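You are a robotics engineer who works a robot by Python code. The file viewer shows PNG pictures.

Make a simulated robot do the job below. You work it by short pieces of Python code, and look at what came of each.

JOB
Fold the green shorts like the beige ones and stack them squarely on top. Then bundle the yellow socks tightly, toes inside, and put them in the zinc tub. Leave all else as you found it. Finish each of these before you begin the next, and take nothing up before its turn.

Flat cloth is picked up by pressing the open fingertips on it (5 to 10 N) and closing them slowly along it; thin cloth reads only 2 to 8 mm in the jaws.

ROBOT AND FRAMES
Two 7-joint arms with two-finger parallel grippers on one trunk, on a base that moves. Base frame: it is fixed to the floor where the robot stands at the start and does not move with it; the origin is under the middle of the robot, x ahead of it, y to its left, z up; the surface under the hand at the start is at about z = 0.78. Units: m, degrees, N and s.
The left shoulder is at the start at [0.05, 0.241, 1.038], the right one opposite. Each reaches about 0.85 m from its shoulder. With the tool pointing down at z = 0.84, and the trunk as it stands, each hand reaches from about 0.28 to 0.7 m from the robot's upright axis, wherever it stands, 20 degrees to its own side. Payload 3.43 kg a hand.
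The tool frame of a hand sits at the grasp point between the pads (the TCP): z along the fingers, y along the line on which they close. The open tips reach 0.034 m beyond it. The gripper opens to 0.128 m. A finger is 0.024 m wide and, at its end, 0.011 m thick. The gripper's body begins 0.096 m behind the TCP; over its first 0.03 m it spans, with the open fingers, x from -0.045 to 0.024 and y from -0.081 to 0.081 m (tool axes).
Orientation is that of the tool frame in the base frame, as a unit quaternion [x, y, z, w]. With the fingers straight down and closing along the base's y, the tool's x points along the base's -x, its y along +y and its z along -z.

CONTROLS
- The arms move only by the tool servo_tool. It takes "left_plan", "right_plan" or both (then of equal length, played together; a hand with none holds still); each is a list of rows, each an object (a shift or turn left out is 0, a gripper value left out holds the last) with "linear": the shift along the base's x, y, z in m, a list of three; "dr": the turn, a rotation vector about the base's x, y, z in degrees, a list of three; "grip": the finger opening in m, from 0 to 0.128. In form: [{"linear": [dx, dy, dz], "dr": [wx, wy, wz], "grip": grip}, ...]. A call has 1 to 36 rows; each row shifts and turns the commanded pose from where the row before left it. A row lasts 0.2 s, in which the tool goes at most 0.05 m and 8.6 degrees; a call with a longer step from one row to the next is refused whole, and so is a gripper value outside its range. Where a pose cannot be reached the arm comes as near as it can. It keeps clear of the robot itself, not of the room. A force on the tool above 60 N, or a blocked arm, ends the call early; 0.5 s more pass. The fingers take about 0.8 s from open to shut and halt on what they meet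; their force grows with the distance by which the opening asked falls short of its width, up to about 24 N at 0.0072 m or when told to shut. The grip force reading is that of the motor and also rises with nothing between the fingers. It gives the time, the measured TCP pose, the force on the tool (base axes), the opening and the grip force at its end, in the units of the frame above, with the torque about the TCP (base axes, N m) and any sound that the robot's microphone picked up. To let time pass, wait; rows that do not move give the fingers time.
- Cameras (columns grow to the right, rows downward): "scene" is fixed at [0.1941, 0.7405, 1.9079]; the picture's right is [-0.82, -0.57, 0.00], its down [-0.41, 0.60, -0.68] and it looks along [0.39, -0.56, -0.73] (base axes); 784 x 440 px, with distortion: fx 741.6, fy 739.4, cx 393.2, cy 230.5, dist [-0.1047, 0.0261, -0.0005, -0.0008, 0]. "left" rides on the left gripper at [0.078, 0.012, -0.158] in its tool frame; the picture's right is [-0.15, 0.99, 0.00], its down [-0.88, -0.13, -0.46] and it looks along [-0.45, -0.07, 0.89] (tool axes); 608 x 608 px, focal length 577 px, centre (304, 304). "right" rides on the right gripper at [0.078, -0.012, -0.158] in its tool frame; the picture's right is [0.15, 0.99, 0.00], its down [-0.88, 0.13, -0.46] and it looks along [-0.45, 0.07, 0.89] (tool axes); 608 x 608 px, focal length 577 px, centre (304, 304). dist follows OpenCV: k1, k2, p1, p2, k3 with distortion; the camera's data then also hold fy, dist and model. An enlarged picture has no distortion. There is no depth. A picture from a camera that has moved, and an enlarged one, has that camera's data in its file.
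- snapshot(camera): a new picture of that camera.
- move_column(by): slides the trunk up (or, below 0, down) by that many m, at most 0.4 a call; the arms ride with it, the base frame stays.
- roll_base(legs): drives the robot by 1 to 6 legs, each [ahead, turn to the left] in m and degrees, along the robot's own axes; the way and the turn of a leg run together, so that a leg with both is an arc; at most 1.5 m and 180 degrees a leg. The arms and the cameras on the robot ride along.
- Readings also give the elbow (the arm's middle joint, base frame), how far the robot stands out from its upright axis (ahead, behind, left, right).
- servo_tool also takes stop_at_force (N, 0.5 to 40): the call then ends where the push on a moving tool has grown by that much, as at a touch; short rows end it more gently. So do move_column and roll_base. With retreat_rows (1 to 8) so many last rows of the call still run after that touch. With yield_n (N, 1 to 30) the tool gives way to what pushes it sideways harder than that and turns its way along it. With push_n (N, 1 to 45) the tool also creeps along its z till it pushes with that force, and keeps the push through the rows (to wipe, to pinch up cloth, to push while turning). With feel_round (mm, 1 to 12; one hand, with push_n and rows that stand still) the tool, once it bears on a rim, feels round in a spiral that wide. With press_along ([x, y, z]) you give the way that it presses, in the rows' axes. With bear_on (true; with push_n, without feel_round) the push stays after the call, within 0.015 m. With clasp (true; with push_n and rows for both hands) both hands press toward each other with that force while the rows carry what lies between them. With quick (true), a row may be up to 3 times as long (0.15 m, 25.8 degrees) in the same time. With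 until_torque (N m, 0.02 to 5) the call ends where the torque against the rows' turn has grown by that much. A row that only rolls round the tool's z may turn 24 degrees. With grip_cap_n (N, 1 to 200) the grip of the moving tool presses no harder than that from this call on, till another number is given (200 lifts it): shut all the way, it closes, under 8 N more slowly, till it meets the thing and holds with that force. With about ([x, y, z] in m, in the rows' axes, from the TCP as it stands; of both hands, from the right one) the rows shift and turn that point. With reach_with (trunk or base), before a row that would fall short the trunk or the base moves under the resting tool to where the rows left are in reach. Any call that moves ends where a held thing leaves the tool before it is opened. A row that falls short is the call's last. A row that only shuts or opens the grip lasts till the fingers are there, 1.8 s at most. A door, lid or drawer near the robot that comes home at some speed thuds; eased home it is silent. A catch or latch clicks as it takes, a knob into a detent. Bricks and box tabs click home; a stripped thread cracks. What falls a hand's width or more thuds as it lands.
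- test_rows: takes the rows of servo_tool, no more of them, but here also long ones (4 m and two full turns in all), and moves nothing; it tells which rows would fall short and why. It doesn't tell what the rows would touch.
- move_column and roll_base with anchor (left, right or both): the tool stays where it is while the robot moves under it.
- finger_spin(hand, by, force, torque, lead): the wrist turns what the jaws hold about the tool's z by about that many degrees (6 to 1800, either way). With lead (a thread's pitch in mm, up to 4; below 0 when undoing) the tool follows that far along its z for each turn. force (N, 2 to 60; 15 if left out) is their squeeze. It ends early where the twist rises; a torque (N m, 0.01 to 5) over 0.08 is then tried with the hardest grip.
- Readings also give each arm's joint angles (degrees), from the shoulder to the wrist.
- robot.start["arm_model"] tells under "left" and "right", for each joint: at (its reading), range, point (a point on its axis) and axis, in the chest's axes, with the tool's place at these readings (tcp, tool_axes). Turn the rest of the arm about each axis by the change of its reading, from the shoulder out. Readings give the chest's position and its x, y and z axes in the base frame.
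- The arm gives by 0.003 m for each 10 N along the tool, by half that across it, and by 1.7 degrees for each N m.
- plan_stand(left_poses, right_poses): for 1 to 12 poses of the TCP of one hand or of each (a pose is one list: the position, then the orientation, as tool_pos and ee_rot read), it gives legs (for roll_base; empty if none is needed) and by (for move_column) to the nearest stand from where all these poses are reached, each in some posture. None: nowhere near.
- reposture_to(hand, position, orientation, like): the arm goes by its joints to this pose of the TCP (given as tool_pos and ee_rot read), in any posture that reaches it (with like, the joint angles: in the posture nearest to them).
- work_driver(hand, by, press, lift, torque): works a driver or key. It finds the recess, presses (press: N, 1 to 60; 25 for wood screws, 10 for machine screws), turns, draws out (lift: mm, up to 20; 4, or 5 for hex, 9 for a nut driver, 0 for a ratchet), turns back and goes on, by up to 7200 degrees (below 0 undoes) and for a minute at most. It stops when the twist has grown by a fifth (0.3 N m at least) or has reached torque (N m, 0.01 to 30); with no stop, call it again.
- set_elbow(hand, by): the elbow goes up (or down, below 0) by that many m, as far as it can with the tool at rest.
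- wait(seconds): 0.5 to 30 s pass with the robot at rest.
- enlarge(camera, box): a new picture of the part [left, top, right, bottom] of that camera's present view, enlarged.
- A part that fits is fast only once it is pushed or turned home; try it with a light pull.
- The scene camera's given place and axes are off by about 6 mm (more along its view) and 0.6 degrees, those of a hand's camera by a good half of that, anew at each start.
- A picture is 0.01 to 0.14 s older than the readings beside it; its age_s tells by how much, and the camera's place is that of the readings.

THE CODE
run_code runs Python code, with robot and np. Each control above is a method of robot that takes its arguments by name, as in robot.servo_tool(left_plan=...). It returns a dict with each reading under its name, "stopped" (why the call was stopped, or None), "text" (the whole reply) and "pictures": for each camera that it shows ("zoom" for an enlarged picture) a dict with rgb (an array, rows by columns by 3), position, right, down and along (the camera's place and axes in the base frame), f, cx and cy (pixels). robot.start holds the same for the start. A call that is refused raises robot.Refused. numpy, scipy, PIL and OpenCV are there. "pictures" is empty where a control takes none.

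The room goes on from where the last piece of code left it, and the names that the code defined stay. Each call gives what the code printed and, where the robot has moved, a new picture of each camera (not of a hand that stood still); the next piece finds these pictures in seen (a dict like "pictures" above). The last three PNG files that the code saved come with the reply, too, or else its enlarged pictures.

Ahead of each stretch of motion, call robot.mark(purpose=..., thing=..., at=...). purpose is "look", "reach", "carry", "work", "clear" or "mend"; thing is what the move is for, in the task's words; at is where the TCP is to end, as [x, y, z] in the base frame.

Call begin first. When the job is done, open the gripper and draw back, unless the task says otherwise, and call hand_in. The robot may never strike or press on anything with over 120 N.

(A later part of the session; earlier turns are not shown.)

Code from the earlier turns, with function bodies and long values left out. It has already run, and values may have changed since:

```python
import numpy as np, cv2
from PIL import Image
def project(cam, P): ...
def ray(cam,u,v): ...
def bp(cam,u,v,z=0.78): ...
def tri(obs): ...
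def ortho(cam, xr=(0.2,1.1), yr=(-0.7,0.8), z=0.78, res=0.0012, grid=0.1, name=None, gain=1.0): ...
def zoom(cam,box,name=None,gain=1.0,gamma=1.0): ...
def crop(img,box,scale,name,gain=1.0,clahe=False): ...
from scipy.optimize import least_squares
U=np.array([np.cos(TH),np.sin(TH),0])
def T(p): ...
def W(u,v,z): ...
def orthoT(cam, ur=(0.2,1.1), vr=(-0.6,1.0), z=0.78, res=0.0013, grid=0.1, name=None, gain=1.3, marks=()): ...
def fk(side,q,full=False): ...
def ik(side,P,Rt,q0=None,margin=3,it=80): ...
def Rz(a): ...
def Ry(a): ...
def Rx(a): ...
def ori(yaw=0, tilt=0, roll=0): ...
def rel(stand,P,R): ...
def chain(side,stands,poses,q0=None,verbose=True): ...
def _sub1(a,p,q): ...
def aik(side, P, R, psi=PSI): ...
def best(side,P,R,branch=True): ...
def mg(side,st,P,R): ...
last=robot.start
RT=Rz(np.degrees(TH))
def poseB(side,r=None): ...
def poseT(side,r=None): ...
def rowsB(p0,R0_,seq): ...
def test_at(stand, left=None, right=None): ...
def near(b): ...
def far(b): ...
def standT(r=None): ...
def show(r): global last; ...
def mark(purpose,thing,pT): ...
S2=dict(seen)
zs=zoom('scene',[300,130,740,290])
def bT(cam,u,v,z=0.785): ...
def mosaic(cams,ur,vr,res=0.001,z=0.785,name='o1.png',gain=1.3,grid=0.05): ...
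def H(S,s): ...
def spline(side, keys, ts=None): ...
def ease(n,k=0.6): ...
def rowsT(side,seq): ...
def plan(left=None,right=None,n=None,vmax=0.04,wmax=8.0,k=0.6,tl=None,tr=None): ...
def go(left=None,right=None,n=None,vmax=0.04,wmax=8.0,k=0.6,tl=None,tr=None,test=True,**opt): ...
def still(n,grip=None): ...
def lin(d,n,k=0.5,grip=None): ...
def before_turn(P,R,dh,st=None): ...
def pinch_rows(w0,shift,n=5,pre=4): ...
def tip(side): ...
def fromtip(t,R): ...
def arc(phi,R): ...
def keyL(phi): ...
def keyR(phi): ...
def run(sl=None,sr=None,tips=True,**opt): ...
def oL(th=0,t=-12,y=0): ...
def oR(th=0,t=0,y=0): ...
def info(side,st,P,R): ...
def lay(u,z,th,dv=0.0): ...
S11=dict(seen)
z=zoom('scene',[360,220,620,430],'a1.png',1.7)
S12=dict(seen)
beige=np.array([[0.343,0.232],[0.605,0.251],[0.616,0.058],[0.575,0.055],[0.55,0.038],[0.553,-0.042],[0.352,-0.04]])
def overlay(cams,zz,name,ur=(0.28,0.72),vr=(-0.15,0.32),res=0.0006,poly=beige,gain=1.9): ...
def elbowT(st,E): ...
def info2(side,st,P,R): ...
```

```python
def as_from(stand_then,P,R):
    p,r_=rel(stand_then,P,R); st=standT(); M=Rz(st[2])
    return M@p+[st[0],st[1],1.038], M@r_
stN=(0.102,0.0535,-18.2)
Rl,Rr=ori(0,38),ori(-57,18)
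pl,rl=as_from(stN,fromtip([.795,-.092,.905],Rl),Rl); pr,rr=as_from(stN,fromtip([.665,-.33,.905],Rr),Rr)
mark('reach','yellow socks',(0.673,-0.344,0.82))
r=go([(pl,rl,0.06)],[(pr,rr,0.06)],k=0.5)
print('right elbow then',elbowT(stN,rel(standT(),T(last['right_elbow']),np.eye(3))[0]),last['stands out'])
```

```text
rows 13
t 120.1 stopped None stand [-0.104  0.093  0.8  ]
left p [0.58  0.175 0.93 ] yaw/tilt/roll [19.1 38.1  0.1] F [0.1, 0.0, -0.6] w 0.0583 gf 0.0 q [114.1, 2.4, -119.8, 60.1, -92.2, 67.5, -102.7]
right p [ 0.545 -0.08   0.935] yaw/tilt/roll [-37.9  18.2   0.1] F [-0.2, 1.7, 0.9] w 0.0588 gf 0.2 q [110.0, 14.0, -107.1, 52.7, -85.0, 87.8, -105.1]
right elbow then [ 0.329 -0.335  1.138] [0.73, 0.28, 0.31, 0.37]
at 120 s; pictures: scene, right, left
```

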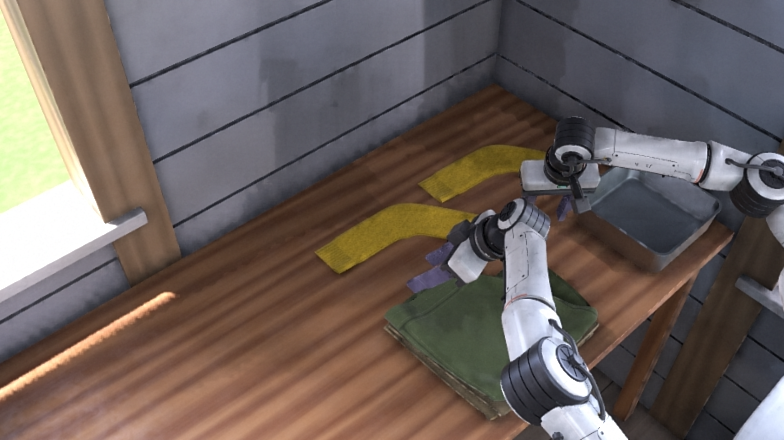

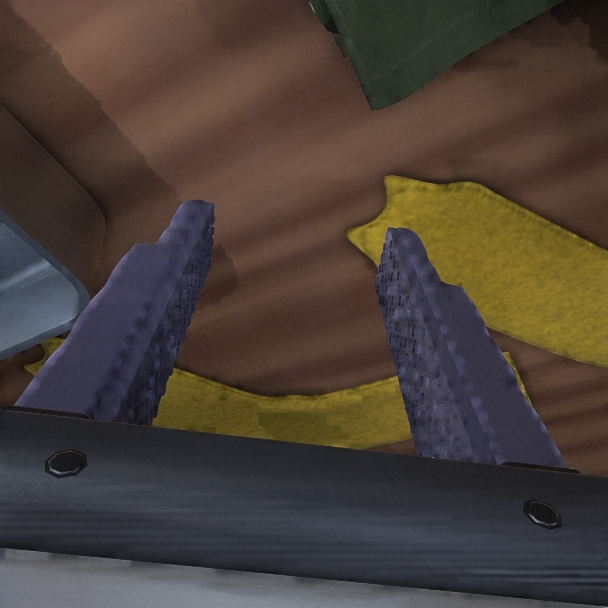

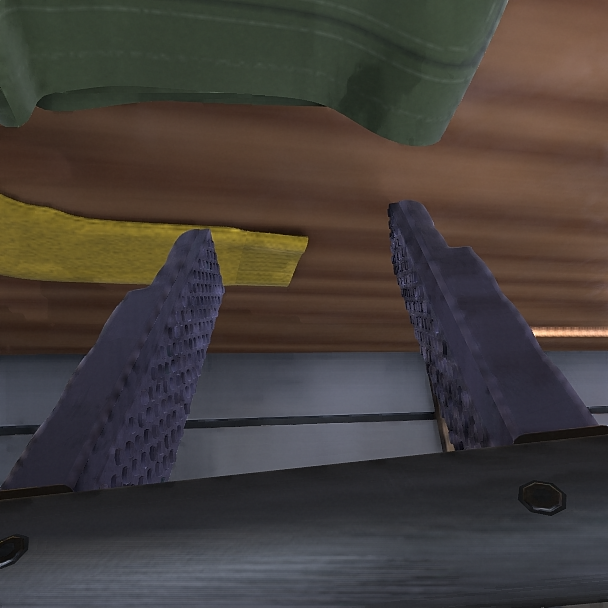

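```python
S13=dict(seen)
z=zoom('scene',[375,255,610,425],'a1.png',1.7)
p,e=tri([(S13['left'],412,146),(S13['scene'],390,308)]); print('loop',T(p),e)
p,e=tri([(S13['right'],373,109),(S12['right'],560,293)]); print('hem corner',T(p),e)
p,e=tri([(S13['left'],22,126),(S12['scene'],459,261)]); print('waist R',T(p),e)
print('toe1',bT(S13['right'],388,176),bT(S13['right'],347,233),'cuff1',bT(S13['left'],307,238),bT(S13['left'],289,286))
```

```text
loop [0.613 0.242 0.839] [array([-0.3,  0.7]), array([0. , 0.1])]
hem corner [ 0.55  -0.05   0.835] [array([7.6, 1. ]), array([-4.1,  3.4])]
waist R [0.599 0.084 0.858] [array([-3.5,  3.5]), array([-0.3,  0.9])]
toe1 [ 0.612 -0.07   0.785] [ 0.637 -0.108  0.785] cuff1 [0.778 0.236 0.785] [0.855 0.238 0.785]
at 120 s; pictures: a1.png
```

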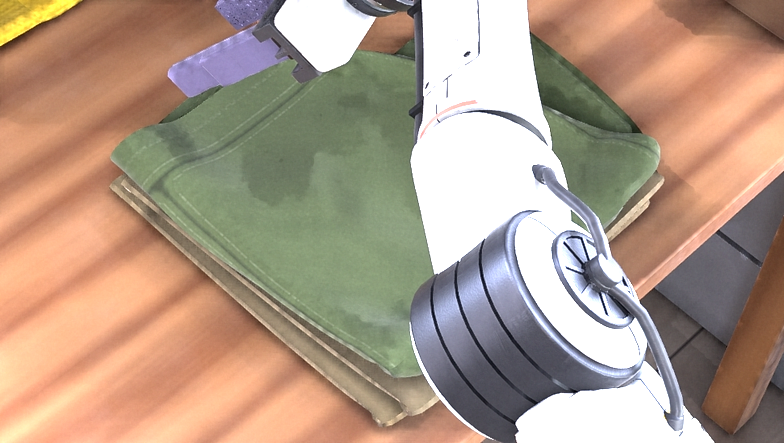

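```python
za=zoom('left',[0,0,200,200],'a1.png',2.2)
crop(S12['scene']['rgb'],(420,245,500,300),10,'a2.png',2.0)
crop(S11['right']['rgb'],(430,0,608,140),5,'a3.png',2.0)
```

```text
at 120 s; pictures: a1.png, a2.png, a3.png
```

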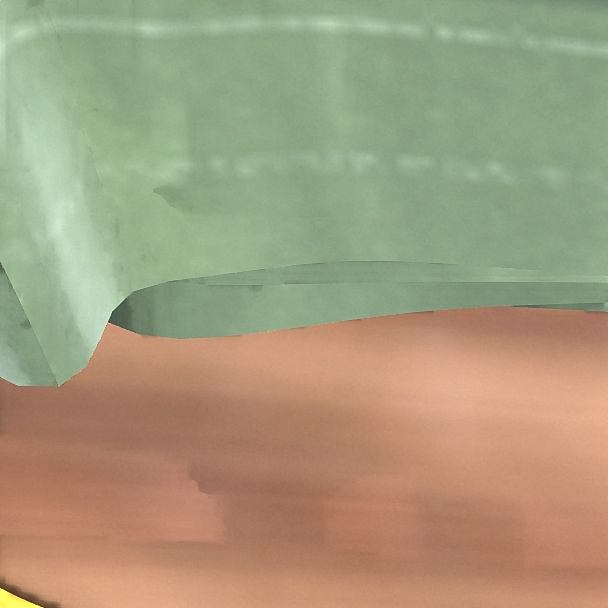

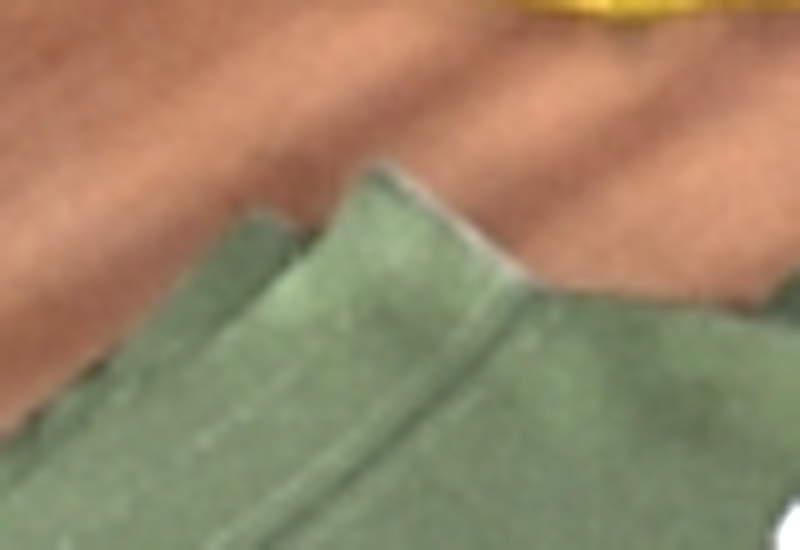

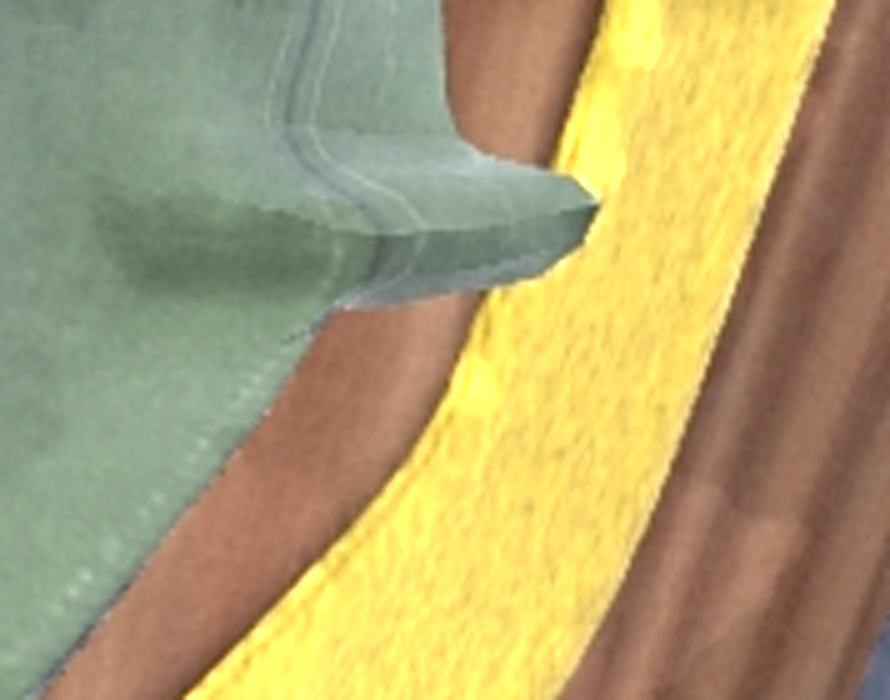

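```python
r=robot.roll_base(legs=[[0.02,-6],[0.19,-13]]); show(r); print('elbow',T(last['right_elbow']))
```

```text
t 122.4 stopped None stand [  0.096   0.053 -17.8  ]
left p [ 0.774 -0.091  0.929] yaw/tilt/roll [-0.2 38.2 -0. ] F [0.0, 0.3, 0.1] w 0.0583 gf 0.0 q [114.2, 2.7, -119.7, 60.6, -92.3, 67.1, -102.9]
right p [ 0.66  -0.32   0.935] yaw/tilt/roll [-56.9  18.2   0.1] F [0.1, 0.6, -0.8] w 0.0588 gf 0.0 q [110.0, 13.9, -107.1, 52.5, -85.0, 87.7, -105.1]
elbow [ 0.328 -0.334  1.138]
at 122 s; pictures: scene, right, left
```

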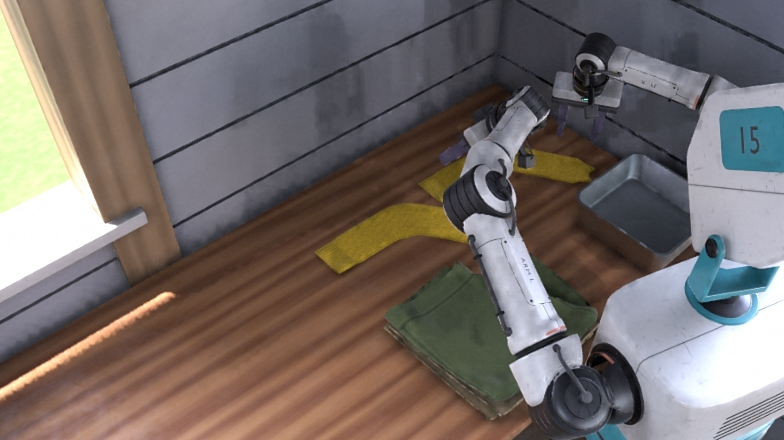

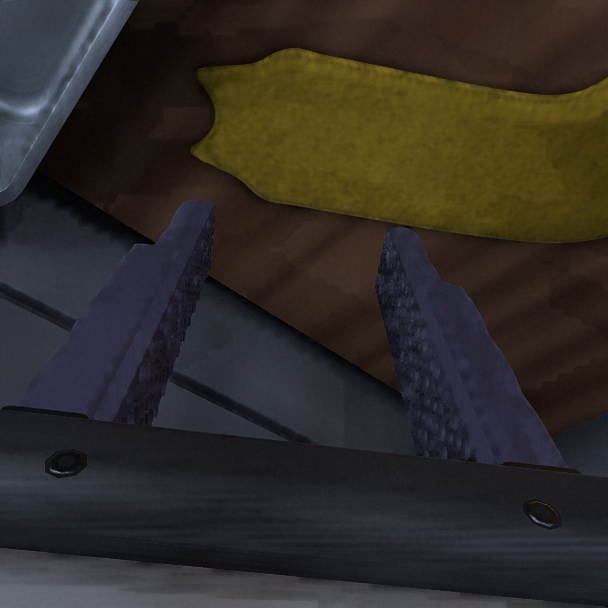

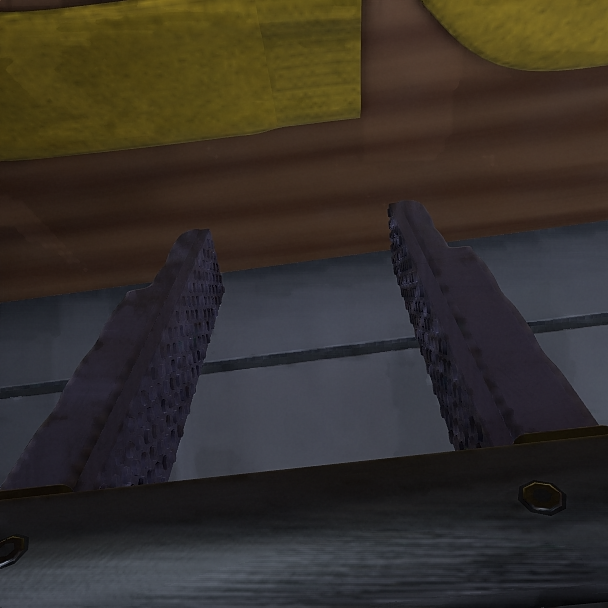

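```python
S14=dict(seen)
h1,h2=bT(S14['right'],196,70),bT(S14['right'],191,151); print('toe2',h1,h2,'edges',bT(S14['right'],300,48),bT(S14['right'],520,94),bT(S14['right'],275,201),bT(S14['right'],500,241))
print('cuff2',bT(S14['left'],360,118),bT(S14['left'],361,5))
d2=np.array([np.cos(np.radians(33)),np.sin(np.radians(33)),0]); n2=np.array([d2[1],-d2[0],0])
toe2=(h1+h2)/2; pR=toe2+0.058*d2+0.008*n2; pR[2]=0.792; print(pR)
Rl,Rr=ori(0,38),ori(-57,18)
r=go([(fromtip([.825,-.10,.84],Rl),Rl),(fromtip([.83,-.101,.7955],Rl),Rl)],[(fromtip(pR+[0,0,.045],Rr),Rr),(fromtip(pR,Rr),Rr)],vmax=0.028)
def pinch2(w0,shift,steps=4,pre=4):
    rows=still(pre); ws=list(np.linspace(w0,0.016,steps+1)[1:])+[0.0]; prev=w0
    for w in ws:
        f=(prev-max(w,0.007))/(w0-0.007); prev=max(w,0.007)
        rows.append({'linear':[float(x) for x in W(*shift)*f],'grip':float(w)})
    return rows+still(4)
r=robot.servo_tool(left_plan=pinch2(0.058,(0,-0.022,0)),right_plan=pinch2(0.058,0.022*d2),push_n=8); show(r)
```

```text
toe2 [ 0.613 -0.355  0.785] [ 0.636 -0.394  0.785] edges [ 0.644 -0.313  0.785] [ 0.738 -0.257  0.785] [ 0.69  -0.389  0.785] [ 0.808 -0.318  0.785]
cuff2 [ 0.864 -0.056  0.785] [ 0.794 -0.054  0.785]
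[ 0.677 -0.35   0.792]
rows 6
t 124.2 stopped None stand [  0.097   0.053 -17.8  ]
left p [ 0.811 -0.101  0.821] yaw/tilt/roll [-0.2 38.  -0. ] F [-0.2, -0.4, 0.6] w 0.0583 gf 0.1 q [99.6, -2.9, -123.2, 45.8, -96.9, 58.6, -104.7]
right p [ 0.672 -0.342  0.822] yaw/tilt/roll [-56.9  18.3   0.1] F [0.4, 0.6, 1.1] w 0.0588 gf 0.0 q [99.2, 14.8, -109.9, 51.7, -89.9, 77.0, -104.0]
t 127.2 stopped None stand [  0.097   0.053 -17.8  ]
left p [ 0.819 -0.123  0.816] yaw/tilt/roll [ 0.2 38.6 -0.1] F [0.3, 2.1, 9.4] w 0.0043 gf 24.2 q [94.6, -9.9, -121.9, 31.1, -95.5, 58.9, -111.3]
right p [ 0.692 -0.331  0.819] yaw/tilt/roll [-57.1  18.2   0.1] F [0.2, 0.7, 7.8] w 0.0046 gf 11.3 q [96.8, 8.3, -109.1, 40.1, -89.0, 77.4, -108.5]
at 127 s; pictures: scene, right, left
```

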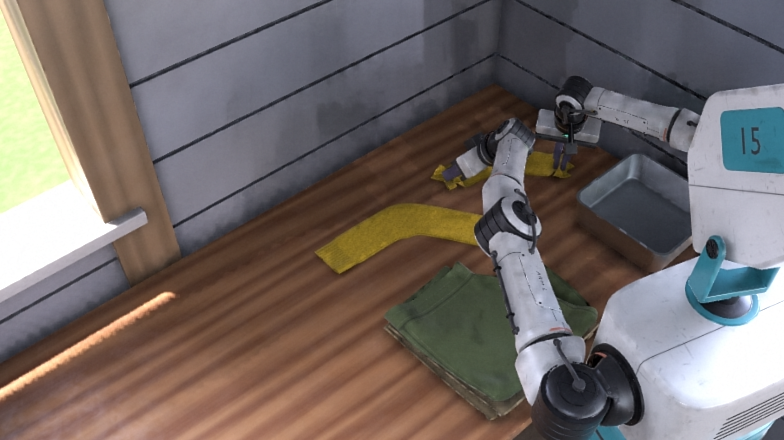

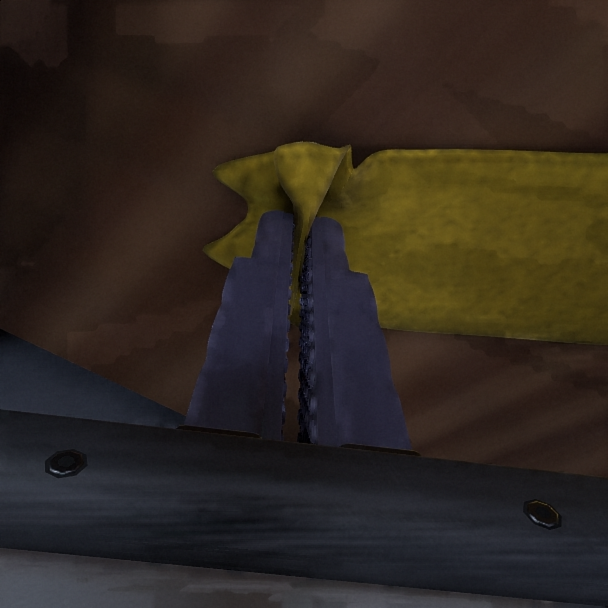

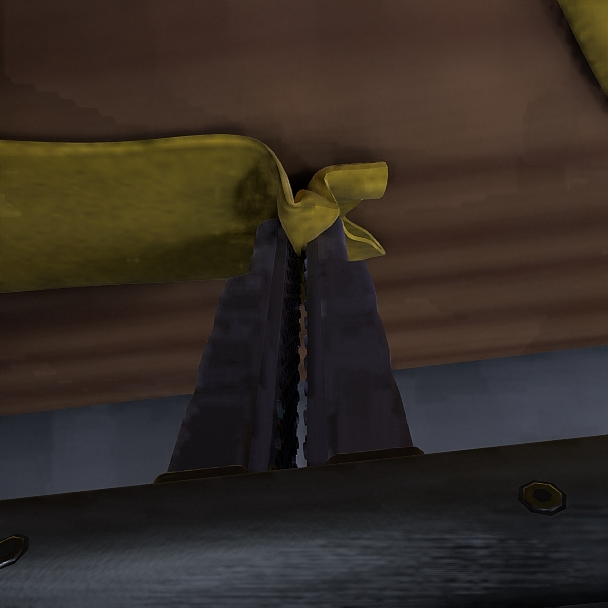

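```python
tl_,tr_=tip('left'),tip('right'); print(tl_,tr_)
mark('carry','yellow socks',(0.69,-0.045,0.83))
Rl,Rr=ori(-2,42),ori(-60,20)
r=go([(fromtip(tl_+[-.012,0,.085],Rl),Rl)],[(fromtip(tr_+[-.014,.004,.085],Rr),Rr)],vmax=0.02)
r=robot.roll_base(legs=[[0,24]]); show(r)
```

```text
[ 0.839 -0.123  0.791] [ 0.698 -0.34   0.789]
rows 6
t 129.0 stopped None stand [  0.097   0.053 -17.8  ]
left p [ 0.805 -0.122  0.895] yaw/tilt/roll [-2.1 41.3 -0. ] F [0.2, -0.1, -0.4] w 0.0041 gf 23.5 q [106.1, -4.2, -120.5, 46.8, -96.2, 62.4, -106.9]
right p [ 0.678 -0.328  0.9  ] yaw/tilt/roll [-59.7  19.8   0.1] F [0.3, 0.7, -0.3] w 0.0041 gf 23.9 q [105.4, 10.9, -107.7, 47.1, -88.2, 84.9, -103.8]
t 131.1 stopped None stand [0.101 0.052 5.9  ]
left p [0.815 0.177 0.894] yaw/tilt/roll [21.6 41.3  0. ] F [-0.4, 0.0, 0.0] w 0.0041 gf 24.0 q [106.0, -4.2, -120.4, 46.7, -96.2, 62.3, -107.0]
right p [ 0.782 -0.062  0.899] yaw/tilt/roll [-36.1  19.8   0.1] F [0.4, 0.9, 1.0] w 0.0041 gf 24.0 q [105.3, 10.7, -107.7, 46.7, -88.3, 85.0, -103.7]
at 131 s; pictures: scene, right, left
```

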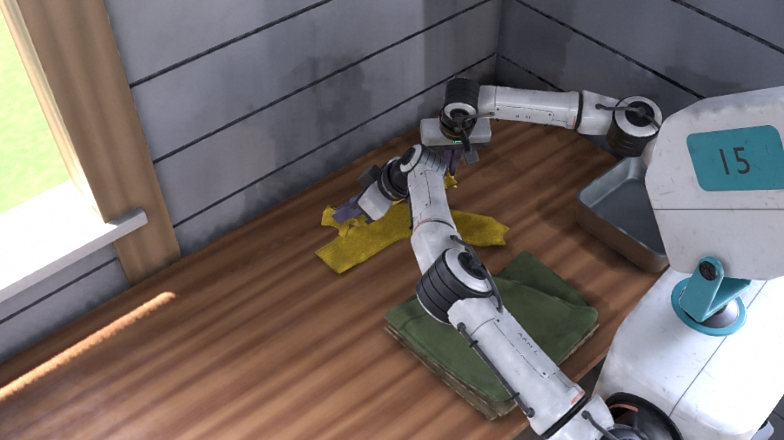

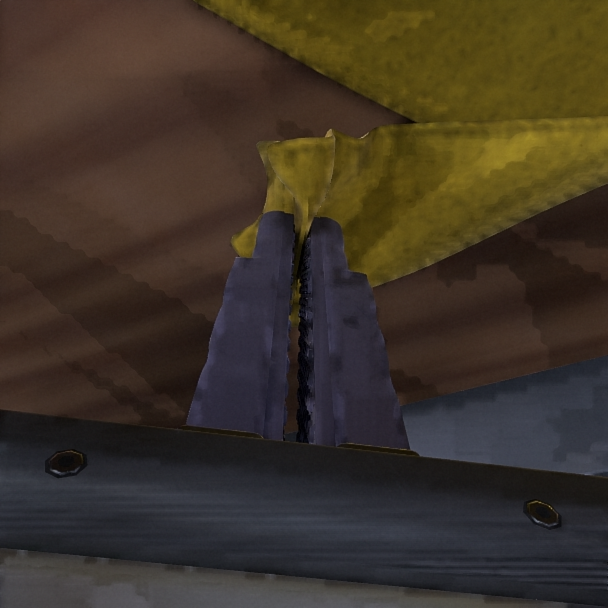

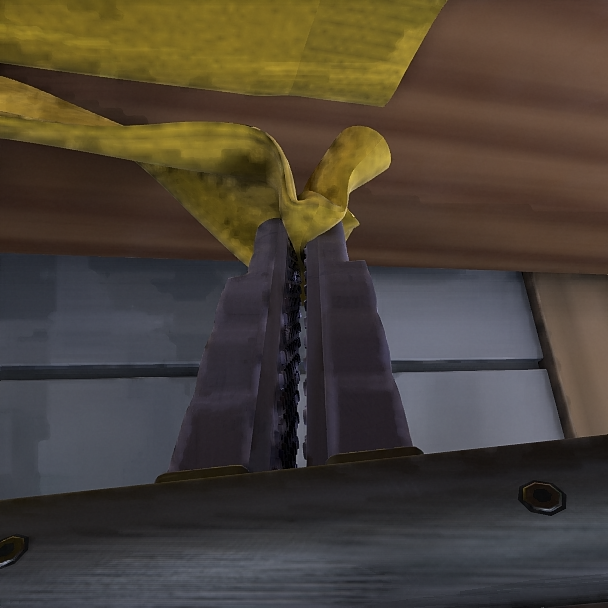

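```python
KL=[([.862,.18,.855],ori(18,45)),([.862,.177,.825],ori(14,44)),([.845,.172,.809],ori(8,41)),([.826,.169,.80],ori(2,38.5))]
KR=[([.805,-.072,.855],ori(-39,21)),([.785,-.069,.825],ori(-43,20)),([.74,-.06,.807],ori(-49,19)),([.696,-.051,.796],ori(-55.3,18))]
ts=[.25,.45,.72,1]
r=go([(fromtip(p,R),R) for p,R in KL],[(fromtip(p,R),R) for p,R in KR],n=13,tl=ts,tr=ts)
z=zoom('scene',[300,170,540,290],'a1.png',1.5)
```

```text
rows 13
t 134.4 stopped None stand [0.101 0.052 5.9  ]
left p [0.806 0.169 0.825] yaw/tilt/roll [ 2.  38.4  0.2] F [0.2, -0.8, 1.9] w 0.0041 gf 23.9 q [101.6, 4.6, -120.2, 57.9, -98.2, 47.9, -119.5]
right p [ 0.69  -0.043  0.827] yaw/tilt/roll [-55.5  18.    0.2] F [1.3, 1.3, 1.3] w 0.0041 gf 23.8 q [103.3, 16.6, -109.9, 72.3, -89.4, 86.2, -64.9]
at 135 s; pictures: scene, right, left, a1.png
```

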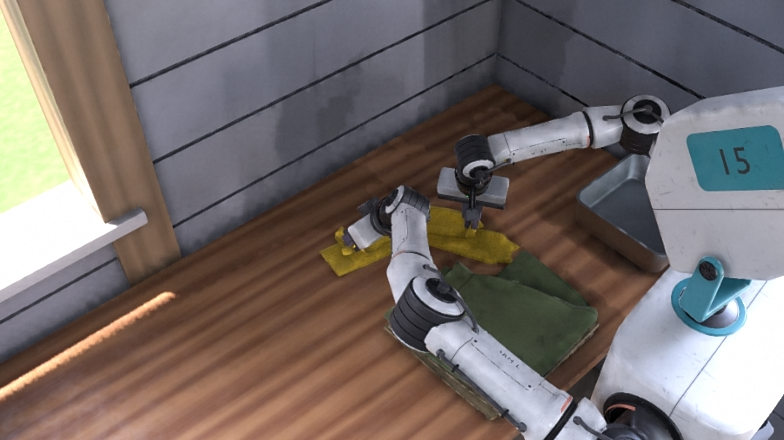

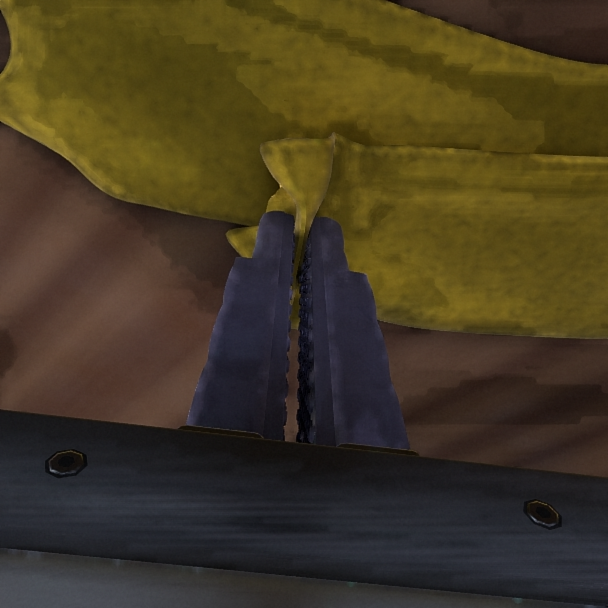

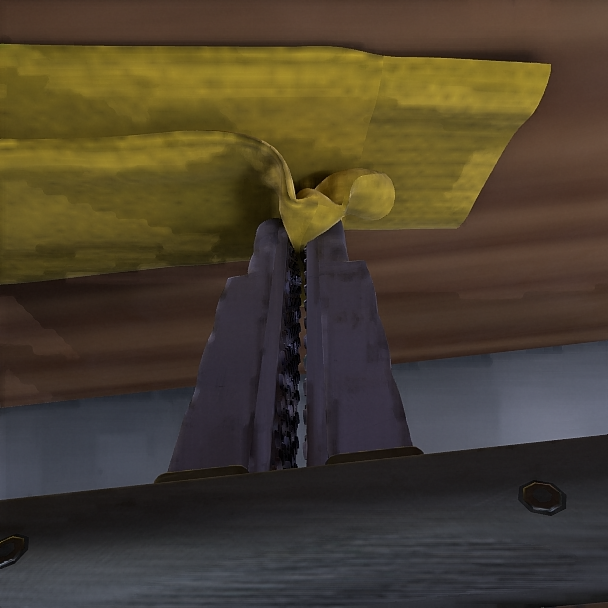

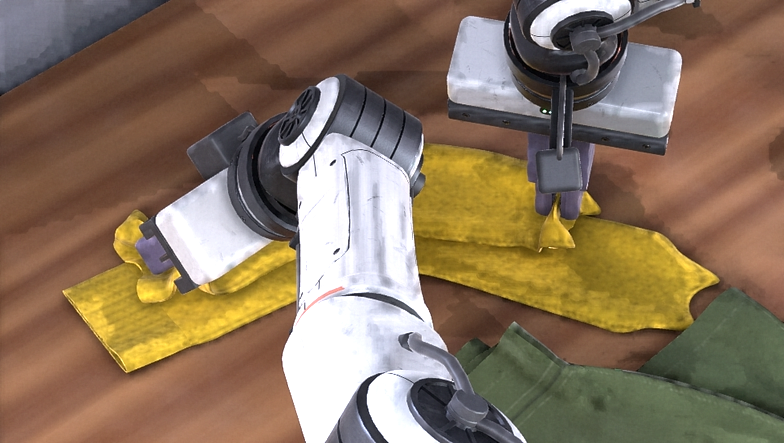

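```python
S15=dict(seen)
mosaic([z,H(S15,'right'),H(S15,'left')],(0.52,0.92),(-0.18,0.3),res=0.0006,name='o1.png',gain=1.7,z=0.785)
mosaic([z],(0.52,0.92),(-0.18,0.3),res=0.0006,name='o2.png',gain=1.7,z=0.785)
print('toe',bT(z,693,323),bT(z,719,281),'cuff',bT(S15['left'],551,65),bT(S15['left'],459,228))
print(tip('left'),tip('right'))
```

```text
toe [ 0.572 -0.046  0.785] [ 0.585 -0.084  0.785] cuff [0.768 0.244 0.785] [0.849 0.232 0.785]
[0.826 0.169 0.8  ] [ 0.696 -0.051  0.796]
at 135 s; pictures: o1.png, o2.png
```

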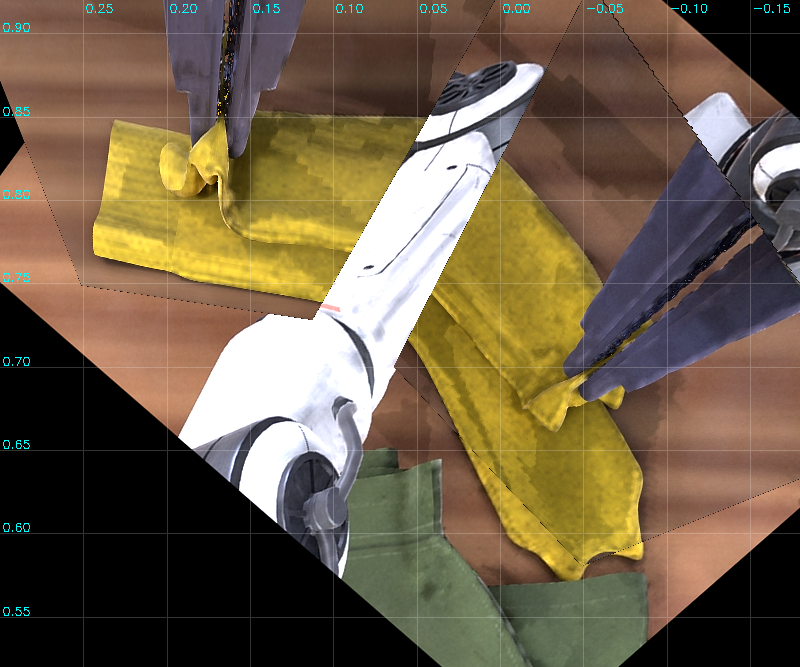

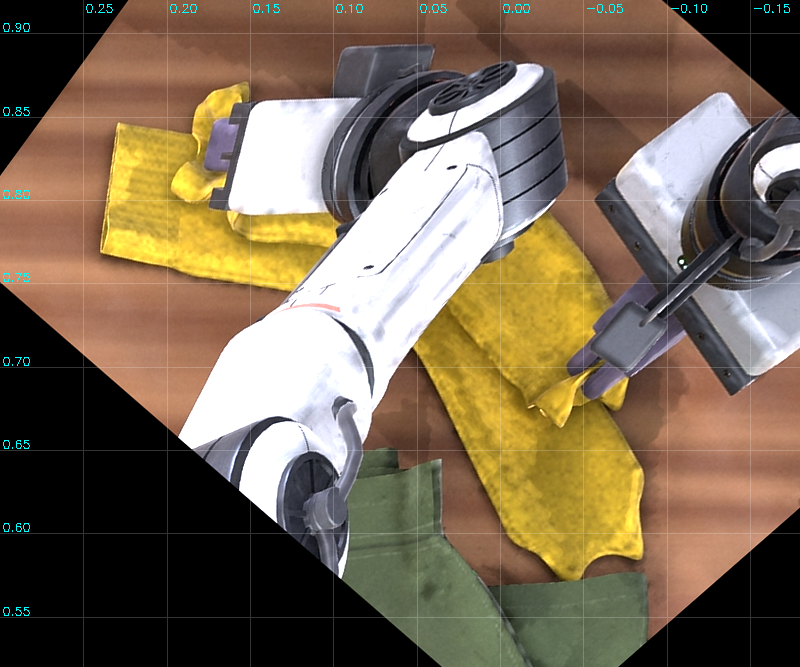

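```python
KL=[([.825,.170,.835],ori(1,39)),([.818,.174,.85],ori(-3,39)),([.811,.177,.835],ori(-6,38)),([.811,.177,.7985],ori(-6,38))]
KR=[([.694,-.049,.835],ori(-56,17)),([.68,-.038,.853],ori(-60,15)),([.664,-.029,.835],ori(-63.5,13)),([.664,-.029,.7935],ori(-63.5,12))]
ts=[.25,.48,.7,1]
r=go([(fromtip(p,R),R) for p,R in KL],[(fromtip(p,R),R) for p,R in KR],n=11,tl=ts,tr=ts,k=0.4)
z=zoom('scene',[300,170,540,290],'a1.png',1.5)
```

```text
rows 11
t 137.9 stopped None stand [0.101 0.052 5.9  ]
left p [0.791 0.179 0.824] yaw/tilt/roll [-6.  38.1 -0.2] F [0.6, 0.3, 2.6] w 0.0041 gf 24.0 q [102.3, 11.7, -118.7, 66.1, -98.7, 43.9, -126.6]
right p [ 0.661 -0.022  0.825] yaw/tilt/roll [-63.2  12.2  -0.2] F [-0.4, 0.4, 0.7] w 0.0041 gf 23.9 q [103.2, 16.9, -108.3, 74.3, -83.8, 86.8, -56.1]
at 138 s; pictures: scene, right, left, a1.png
```

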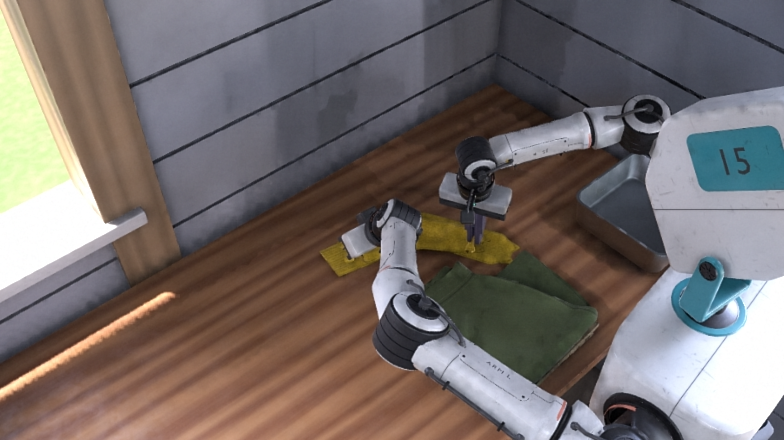

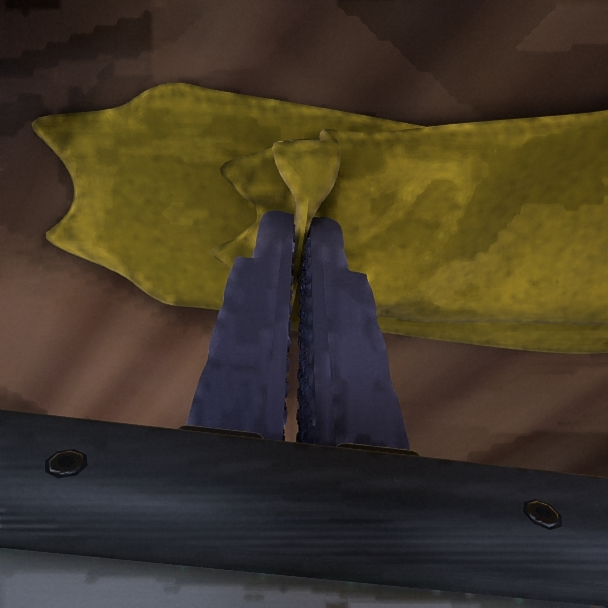

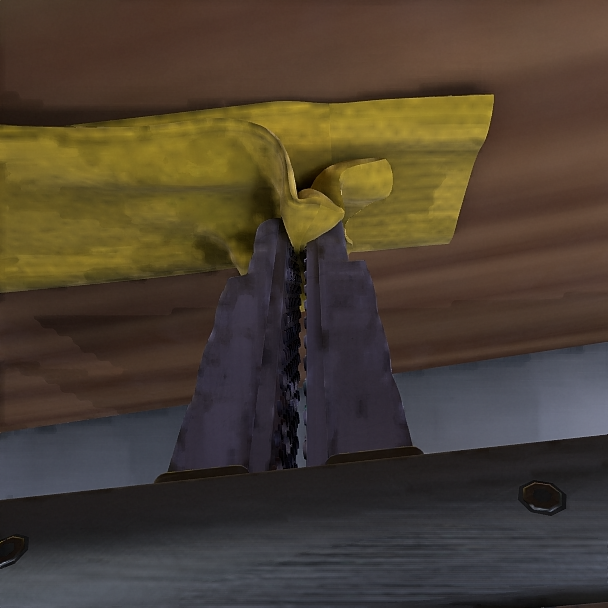

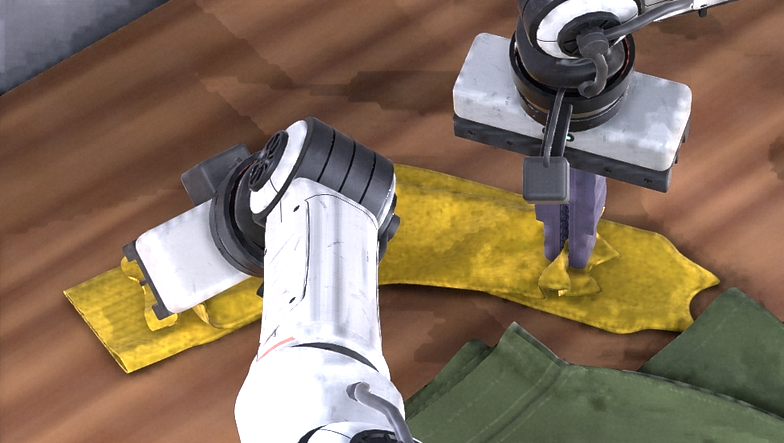

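```python
mark('clear','yellow socks',(0.68,-0.02,0.87))
d1=np.array([np.cos(np.radians(26.5)),np.sin(np.radians(26.5)),0]); dl=np.array([np.cos(np.radians(84)),np.sin(np.radians(84)),0])
tl_,tr_=tip('left'),tip('right'); Rl,Rr=ori(-6,38),ori(-63.5,12)
sl=[(tl_+dl*a+[0,0,b],Rl,g) for a,b,g in ((.002,-.002,.012),(.009,-.002,.024),(.016,-.002,.038),(.023,-.002,.052),(.028,-.002,.062),(.031,0,None),(.032,.01,None))]+[(tl_+dl*.033+[-.01,0,.035],ori(-6,38),None),(tl_+dl*.035+[-.025,0,.06],ori(-6,38),None),(tl_+dl*.037+[-.04,0,.075],ori(-6,38),None)]
sr=[(tr_-d1*a+[0,0,b],Rr,g) for a,b,g in ((.002,-.002,.012),(.009,-.002,.024),(.016,-.002,.038),(.023,-.002,.052),(.028,-.002,.062),(.031,0,None),(.03,.01,None))]+[(tr_-d1*.02+[0,0,.03],ori(-63.5,10),.072),(tr_-d1*.0+[0,0,.045],ori(-63.5,7),.085),(tr_+d1*.015+[0,0,.05],ori(-63.5,4),.092)]
r=run(sl,sr)
z=zoom('scene',[300,170,540,290],'a1.png',1.5)
```

```text
t 140.4 stopped None stand [0.101 0.052 5.9  ]
left p [0.755 0.217 0.899] yaw/tilt/roll [-6.  38.1  0.1] F [-1.1, -0.6, 0.9] w 0.0622 gf 0.1 q [113.5, 21.6, -118.4, 80.0, -94.9, 48.9, -127.2]
right p [ 0.676 -0.02   0.875] yaw/tilt/roll [-63.5   3.8   0. ] F [-0.5, 0.0, 0.2] w 0.0919 gf 0.0 q [105.0, 18.3, -102.7, 66.5, -77.2, 90.3, -64.4]
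at 140 s; pictures: scene, right, left, a1.png
```

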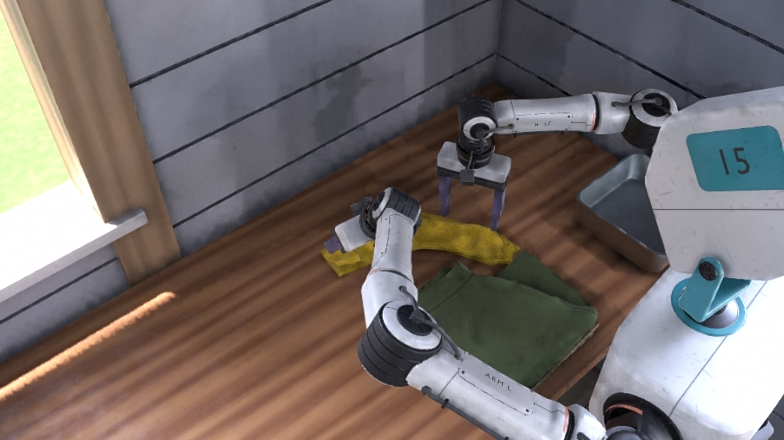

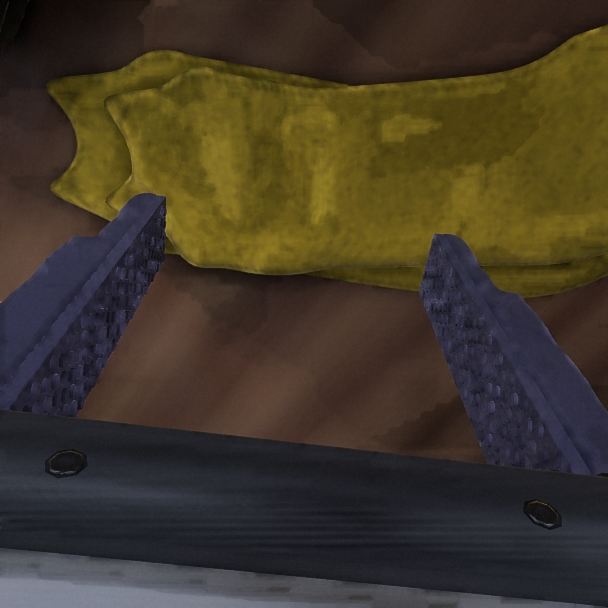

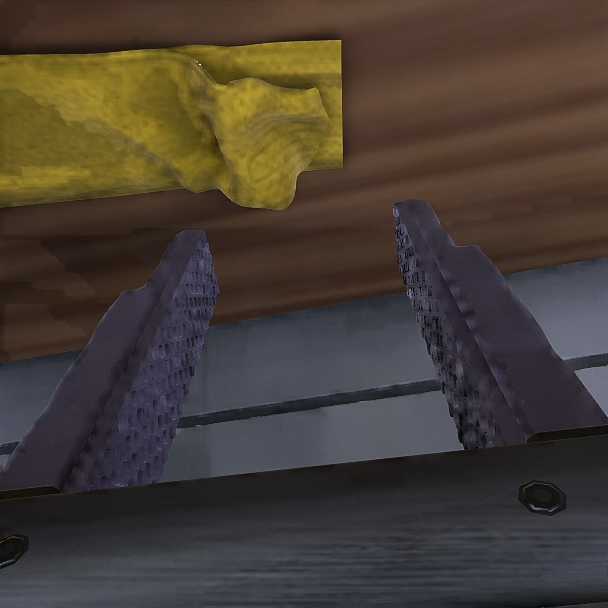

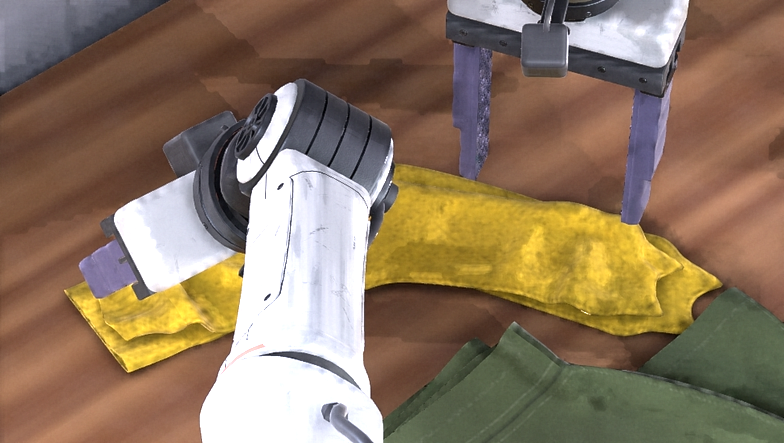

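```python
S16=dict(seen)
def chestT(r=None):
    r=r or last; return T(r['chest position']), RT.T@np.array(r['chest axes']).T
def fkT(side,q):
    c,M=chestT(); p,R,pts,axs=fk(side,q,True); return c+M@p, M@R, (M@pts.T).T+c
p,R,pts=fkT('left',last['left_joint angles']); print('model check',p-poseT('left')[0])
def spindle(tips,pitch,q0=(90,35,-90,95)):
    def res(x):
        p,R,_=fkT('left',[*x,0,0,0]); return np.r_[p+0.034*R[:,2]-tips,0.3*(R[2,2]-np.sin(np.radians(pitch)))]
    return least_squares(res,q0).x
for tp in ((0.70,0.06,1.01),(0.69,0.05,1.0),(0.68,0.03,1.0)):
    x=spindle(np.array(tp),1.0)
    for s in (270,-330):
        p,R,pts=fkT('left',[*x,s/2,0,s/2])
        print(tp,np.round(x,1),s,'axis',R[:,2],'head %.1f'%np.degrees(np.arctan2(R[1,2],R[0,2])),'y',R[:,1],'x',R[:,0],'elbow',pts[3],'cam',p+R@[.078,.012,-.158])
mosaic([z,H(S16,'right')],(0.52,0.92),(-0.18,0.3),res=0.0006,name='o1.png',gain=1.7,z=0.786)
```

```text
model check [-0.  0. -0.]
(0.7, 0.06, 1.01) [ 81.1  40.9 -84.4 101. ] 270 axis [ 0.587 -0.81   0.018] head -54.1 y [-0.805 -0.581  0.116] x [0.084 0.082 0.993] elbow [0.349 0.51  1.002] cam [0.584 0.215 1.085]
(0.7, 0.06, 1.01) [ 81.1  40.9 -84.4 101. ] -330 axis [ 0.587 -0.81   0.018] head -54.1 y [0.475 0.362 0.802] x [ 0.656  0.462 -0.597] elbow [0.349 0.51  1.002] cam [0.644 0.256 0.97 ]
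(0.69, 0.05, 1.0) [ 78.9  40.4 -83.5 101.9] 270 axis [ 0.568 -0.823  0.018] head -55.4 y [-0.815 -0.56   0.147] x [0.111 0.098 0.989] elbow [0.35  0.508 0.993] cam [0.58  0.209 1.075]
(0.69, 0.05, 1.0) [ 78.9  40.4 -83.5 101.9] -330 axis [ 0.568 -0.823  0.018] head -55.4 y [0.503 0.365 0.783] x [ 0.651  0.436 -0.621] elbow [0.35  0.508 0.993] cam [0.638 0.246 0.957]
(0.68, 0.03, 1.0) [ 79.2  38.5 -84.  102.1] 270 axis [ 0.538 -0.843  0.018] head -57.5 y [-0.835 -0.53   0.147] x [0.114 0.094 0.989] elbow [0.357 0.5   0.993] cam [0.576 0.193 1.075]
(0.68, 0.03, 1.0) [ 79.2  38.5 -84.  102.1] -330 axis [ 0.538 -0.843  0.018] head -57.5 y [0.517 0.346 0.783] x [ 0.666  0.412 -0.621] elbow [0.357 0.5   0.993] cam [0.635 0.228 0.957]
at 140 s; pictures: o1.png
```

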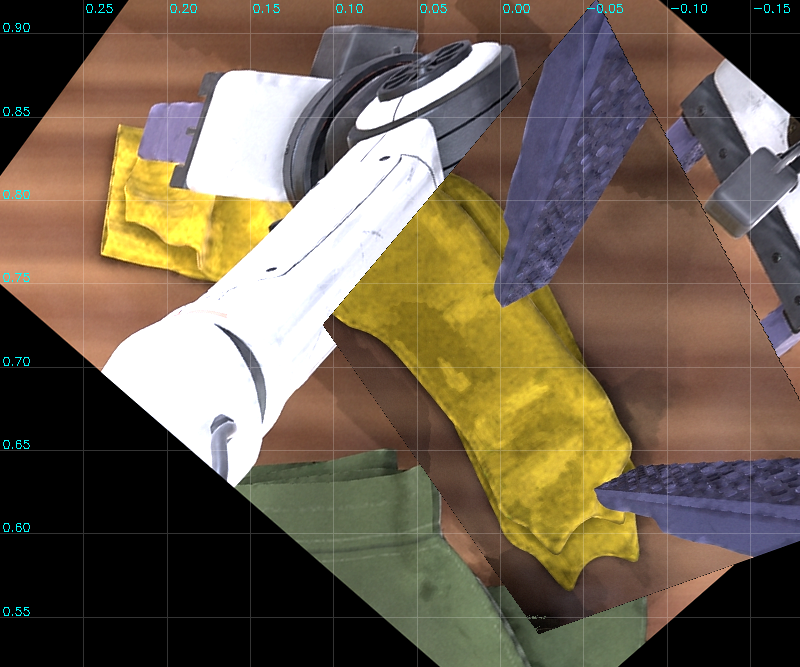

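```python
q0=np.array(last['left_joint angles']); qS=np.array([*spindle(np.array([.70,.06,1.01]),1.0),136,0,141])
for s in np.linspace(0,1,11):
    p,R,pts=fkT('left',q0+(qS-q0)*s); print('%.1f'%s,'tips',p+0.034*R[:,2],'cam',p+R@[.078,.012,-.158])
Rr=ori(-62.5,0); pB=np.array([.704,.0,.789])
mark('reach','yellow socks',(0.704,0.0,0.82))
r=go(right=[(fromtip(pB+[-.004,-.002,.02],Rr),Rr),(fromtip(pB,Rr),Rr)],vmax=0.02)
p=still(4)+[{'linear':[float(x) for x in 1e-4*U],'grip':g} for g in (0.082,0.072,0.06,0.048,0.036,0.024,0.012)]+[{'linear':[0,0,0],'grip':0.0}]+still(1)
r=robot.servo_tool(right_plan=p,push_n=10); show(r)
z=zoom('scene',[300,170,540,290],'a1.png',1.5)
```

```text
0.0 tips [0.776 0.215 0.872] cam [0.599 0.245 0.975]
0.1 tips [0.714 0.133 0.845] cam [0.568 0.169 0.988]
0.2 tips [0.662 0.059 0.864] cam [0.576 0.128 1.04 ]
0.3 tips [0.631 0.006 0.914] cam [0.619 0.133 1.078]
0.4 tips [ 0.627 -0.018  0.975] cam [0.664 0.165 1.065]
0.5 tips [ 0.643 -0.017  1.027] cam [0.672 0.188 1.011]
0.6 tips [0.671 0.001 1.057] cam [0.634 0.182 0.963]
0.7 tips [0.699 0.026 1.063] cam [0.577 0.161 0.963]
0.8 tips [0.715 0.047 1.048] cam [0.541 0.153 1.011]
0.9 tips [0.716 0.058 1.026] cam [0.55  0.176 1.068]
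1.0 tips [0.7  0.06 1.01] cam [0.592 0.221 1.085]
rows 5
t 141.8 stopped None stand [0.101 0.052 5.9  ]
left p [0.755 0.216 0.898] yaw/tilt/roll [-6.2 38.1  0.2] F [-1.0, -0.4, 1.8] w 0.0622 gf 0.1 q [113.4, 21.4, -118.4, 79.8, -94.8, 48.9, -127.3]
right p [ 0.705 -0.     0.822] yaw/tilt/roll [-62.5  -0.1  -0.1] F [-1.0, 0.6, 1.8] w 0.0919 gf 0.1 q [97.5, 12.4, -102.3, 53.0, -77.5, 86.0, -72.6]
t 146.0 stopped None stand [0.101 0.052 5.9  ]
left p [0.755 0.216 0.899] yaw/tilt/roll [-6.2 38.1  0.2] F [-1.1, -0.3, 1.9] w 0.0622 gf 0.0 q [113.4, 21.5, -118.4, 79.8, -94.8, 48.9, -127.3]
right p [0.705 0.001 0.819] yaw/tilt/roll [-62.7   0.2  -0. ] F [-1.0, -1.0, 11.3] w 0.0089 gf 23.6 q [97.1, 12.0, -102.4, 52.5, -77.9, 85.8, -72.4]
at 146 s; pictures: scene, right, a1.png
```

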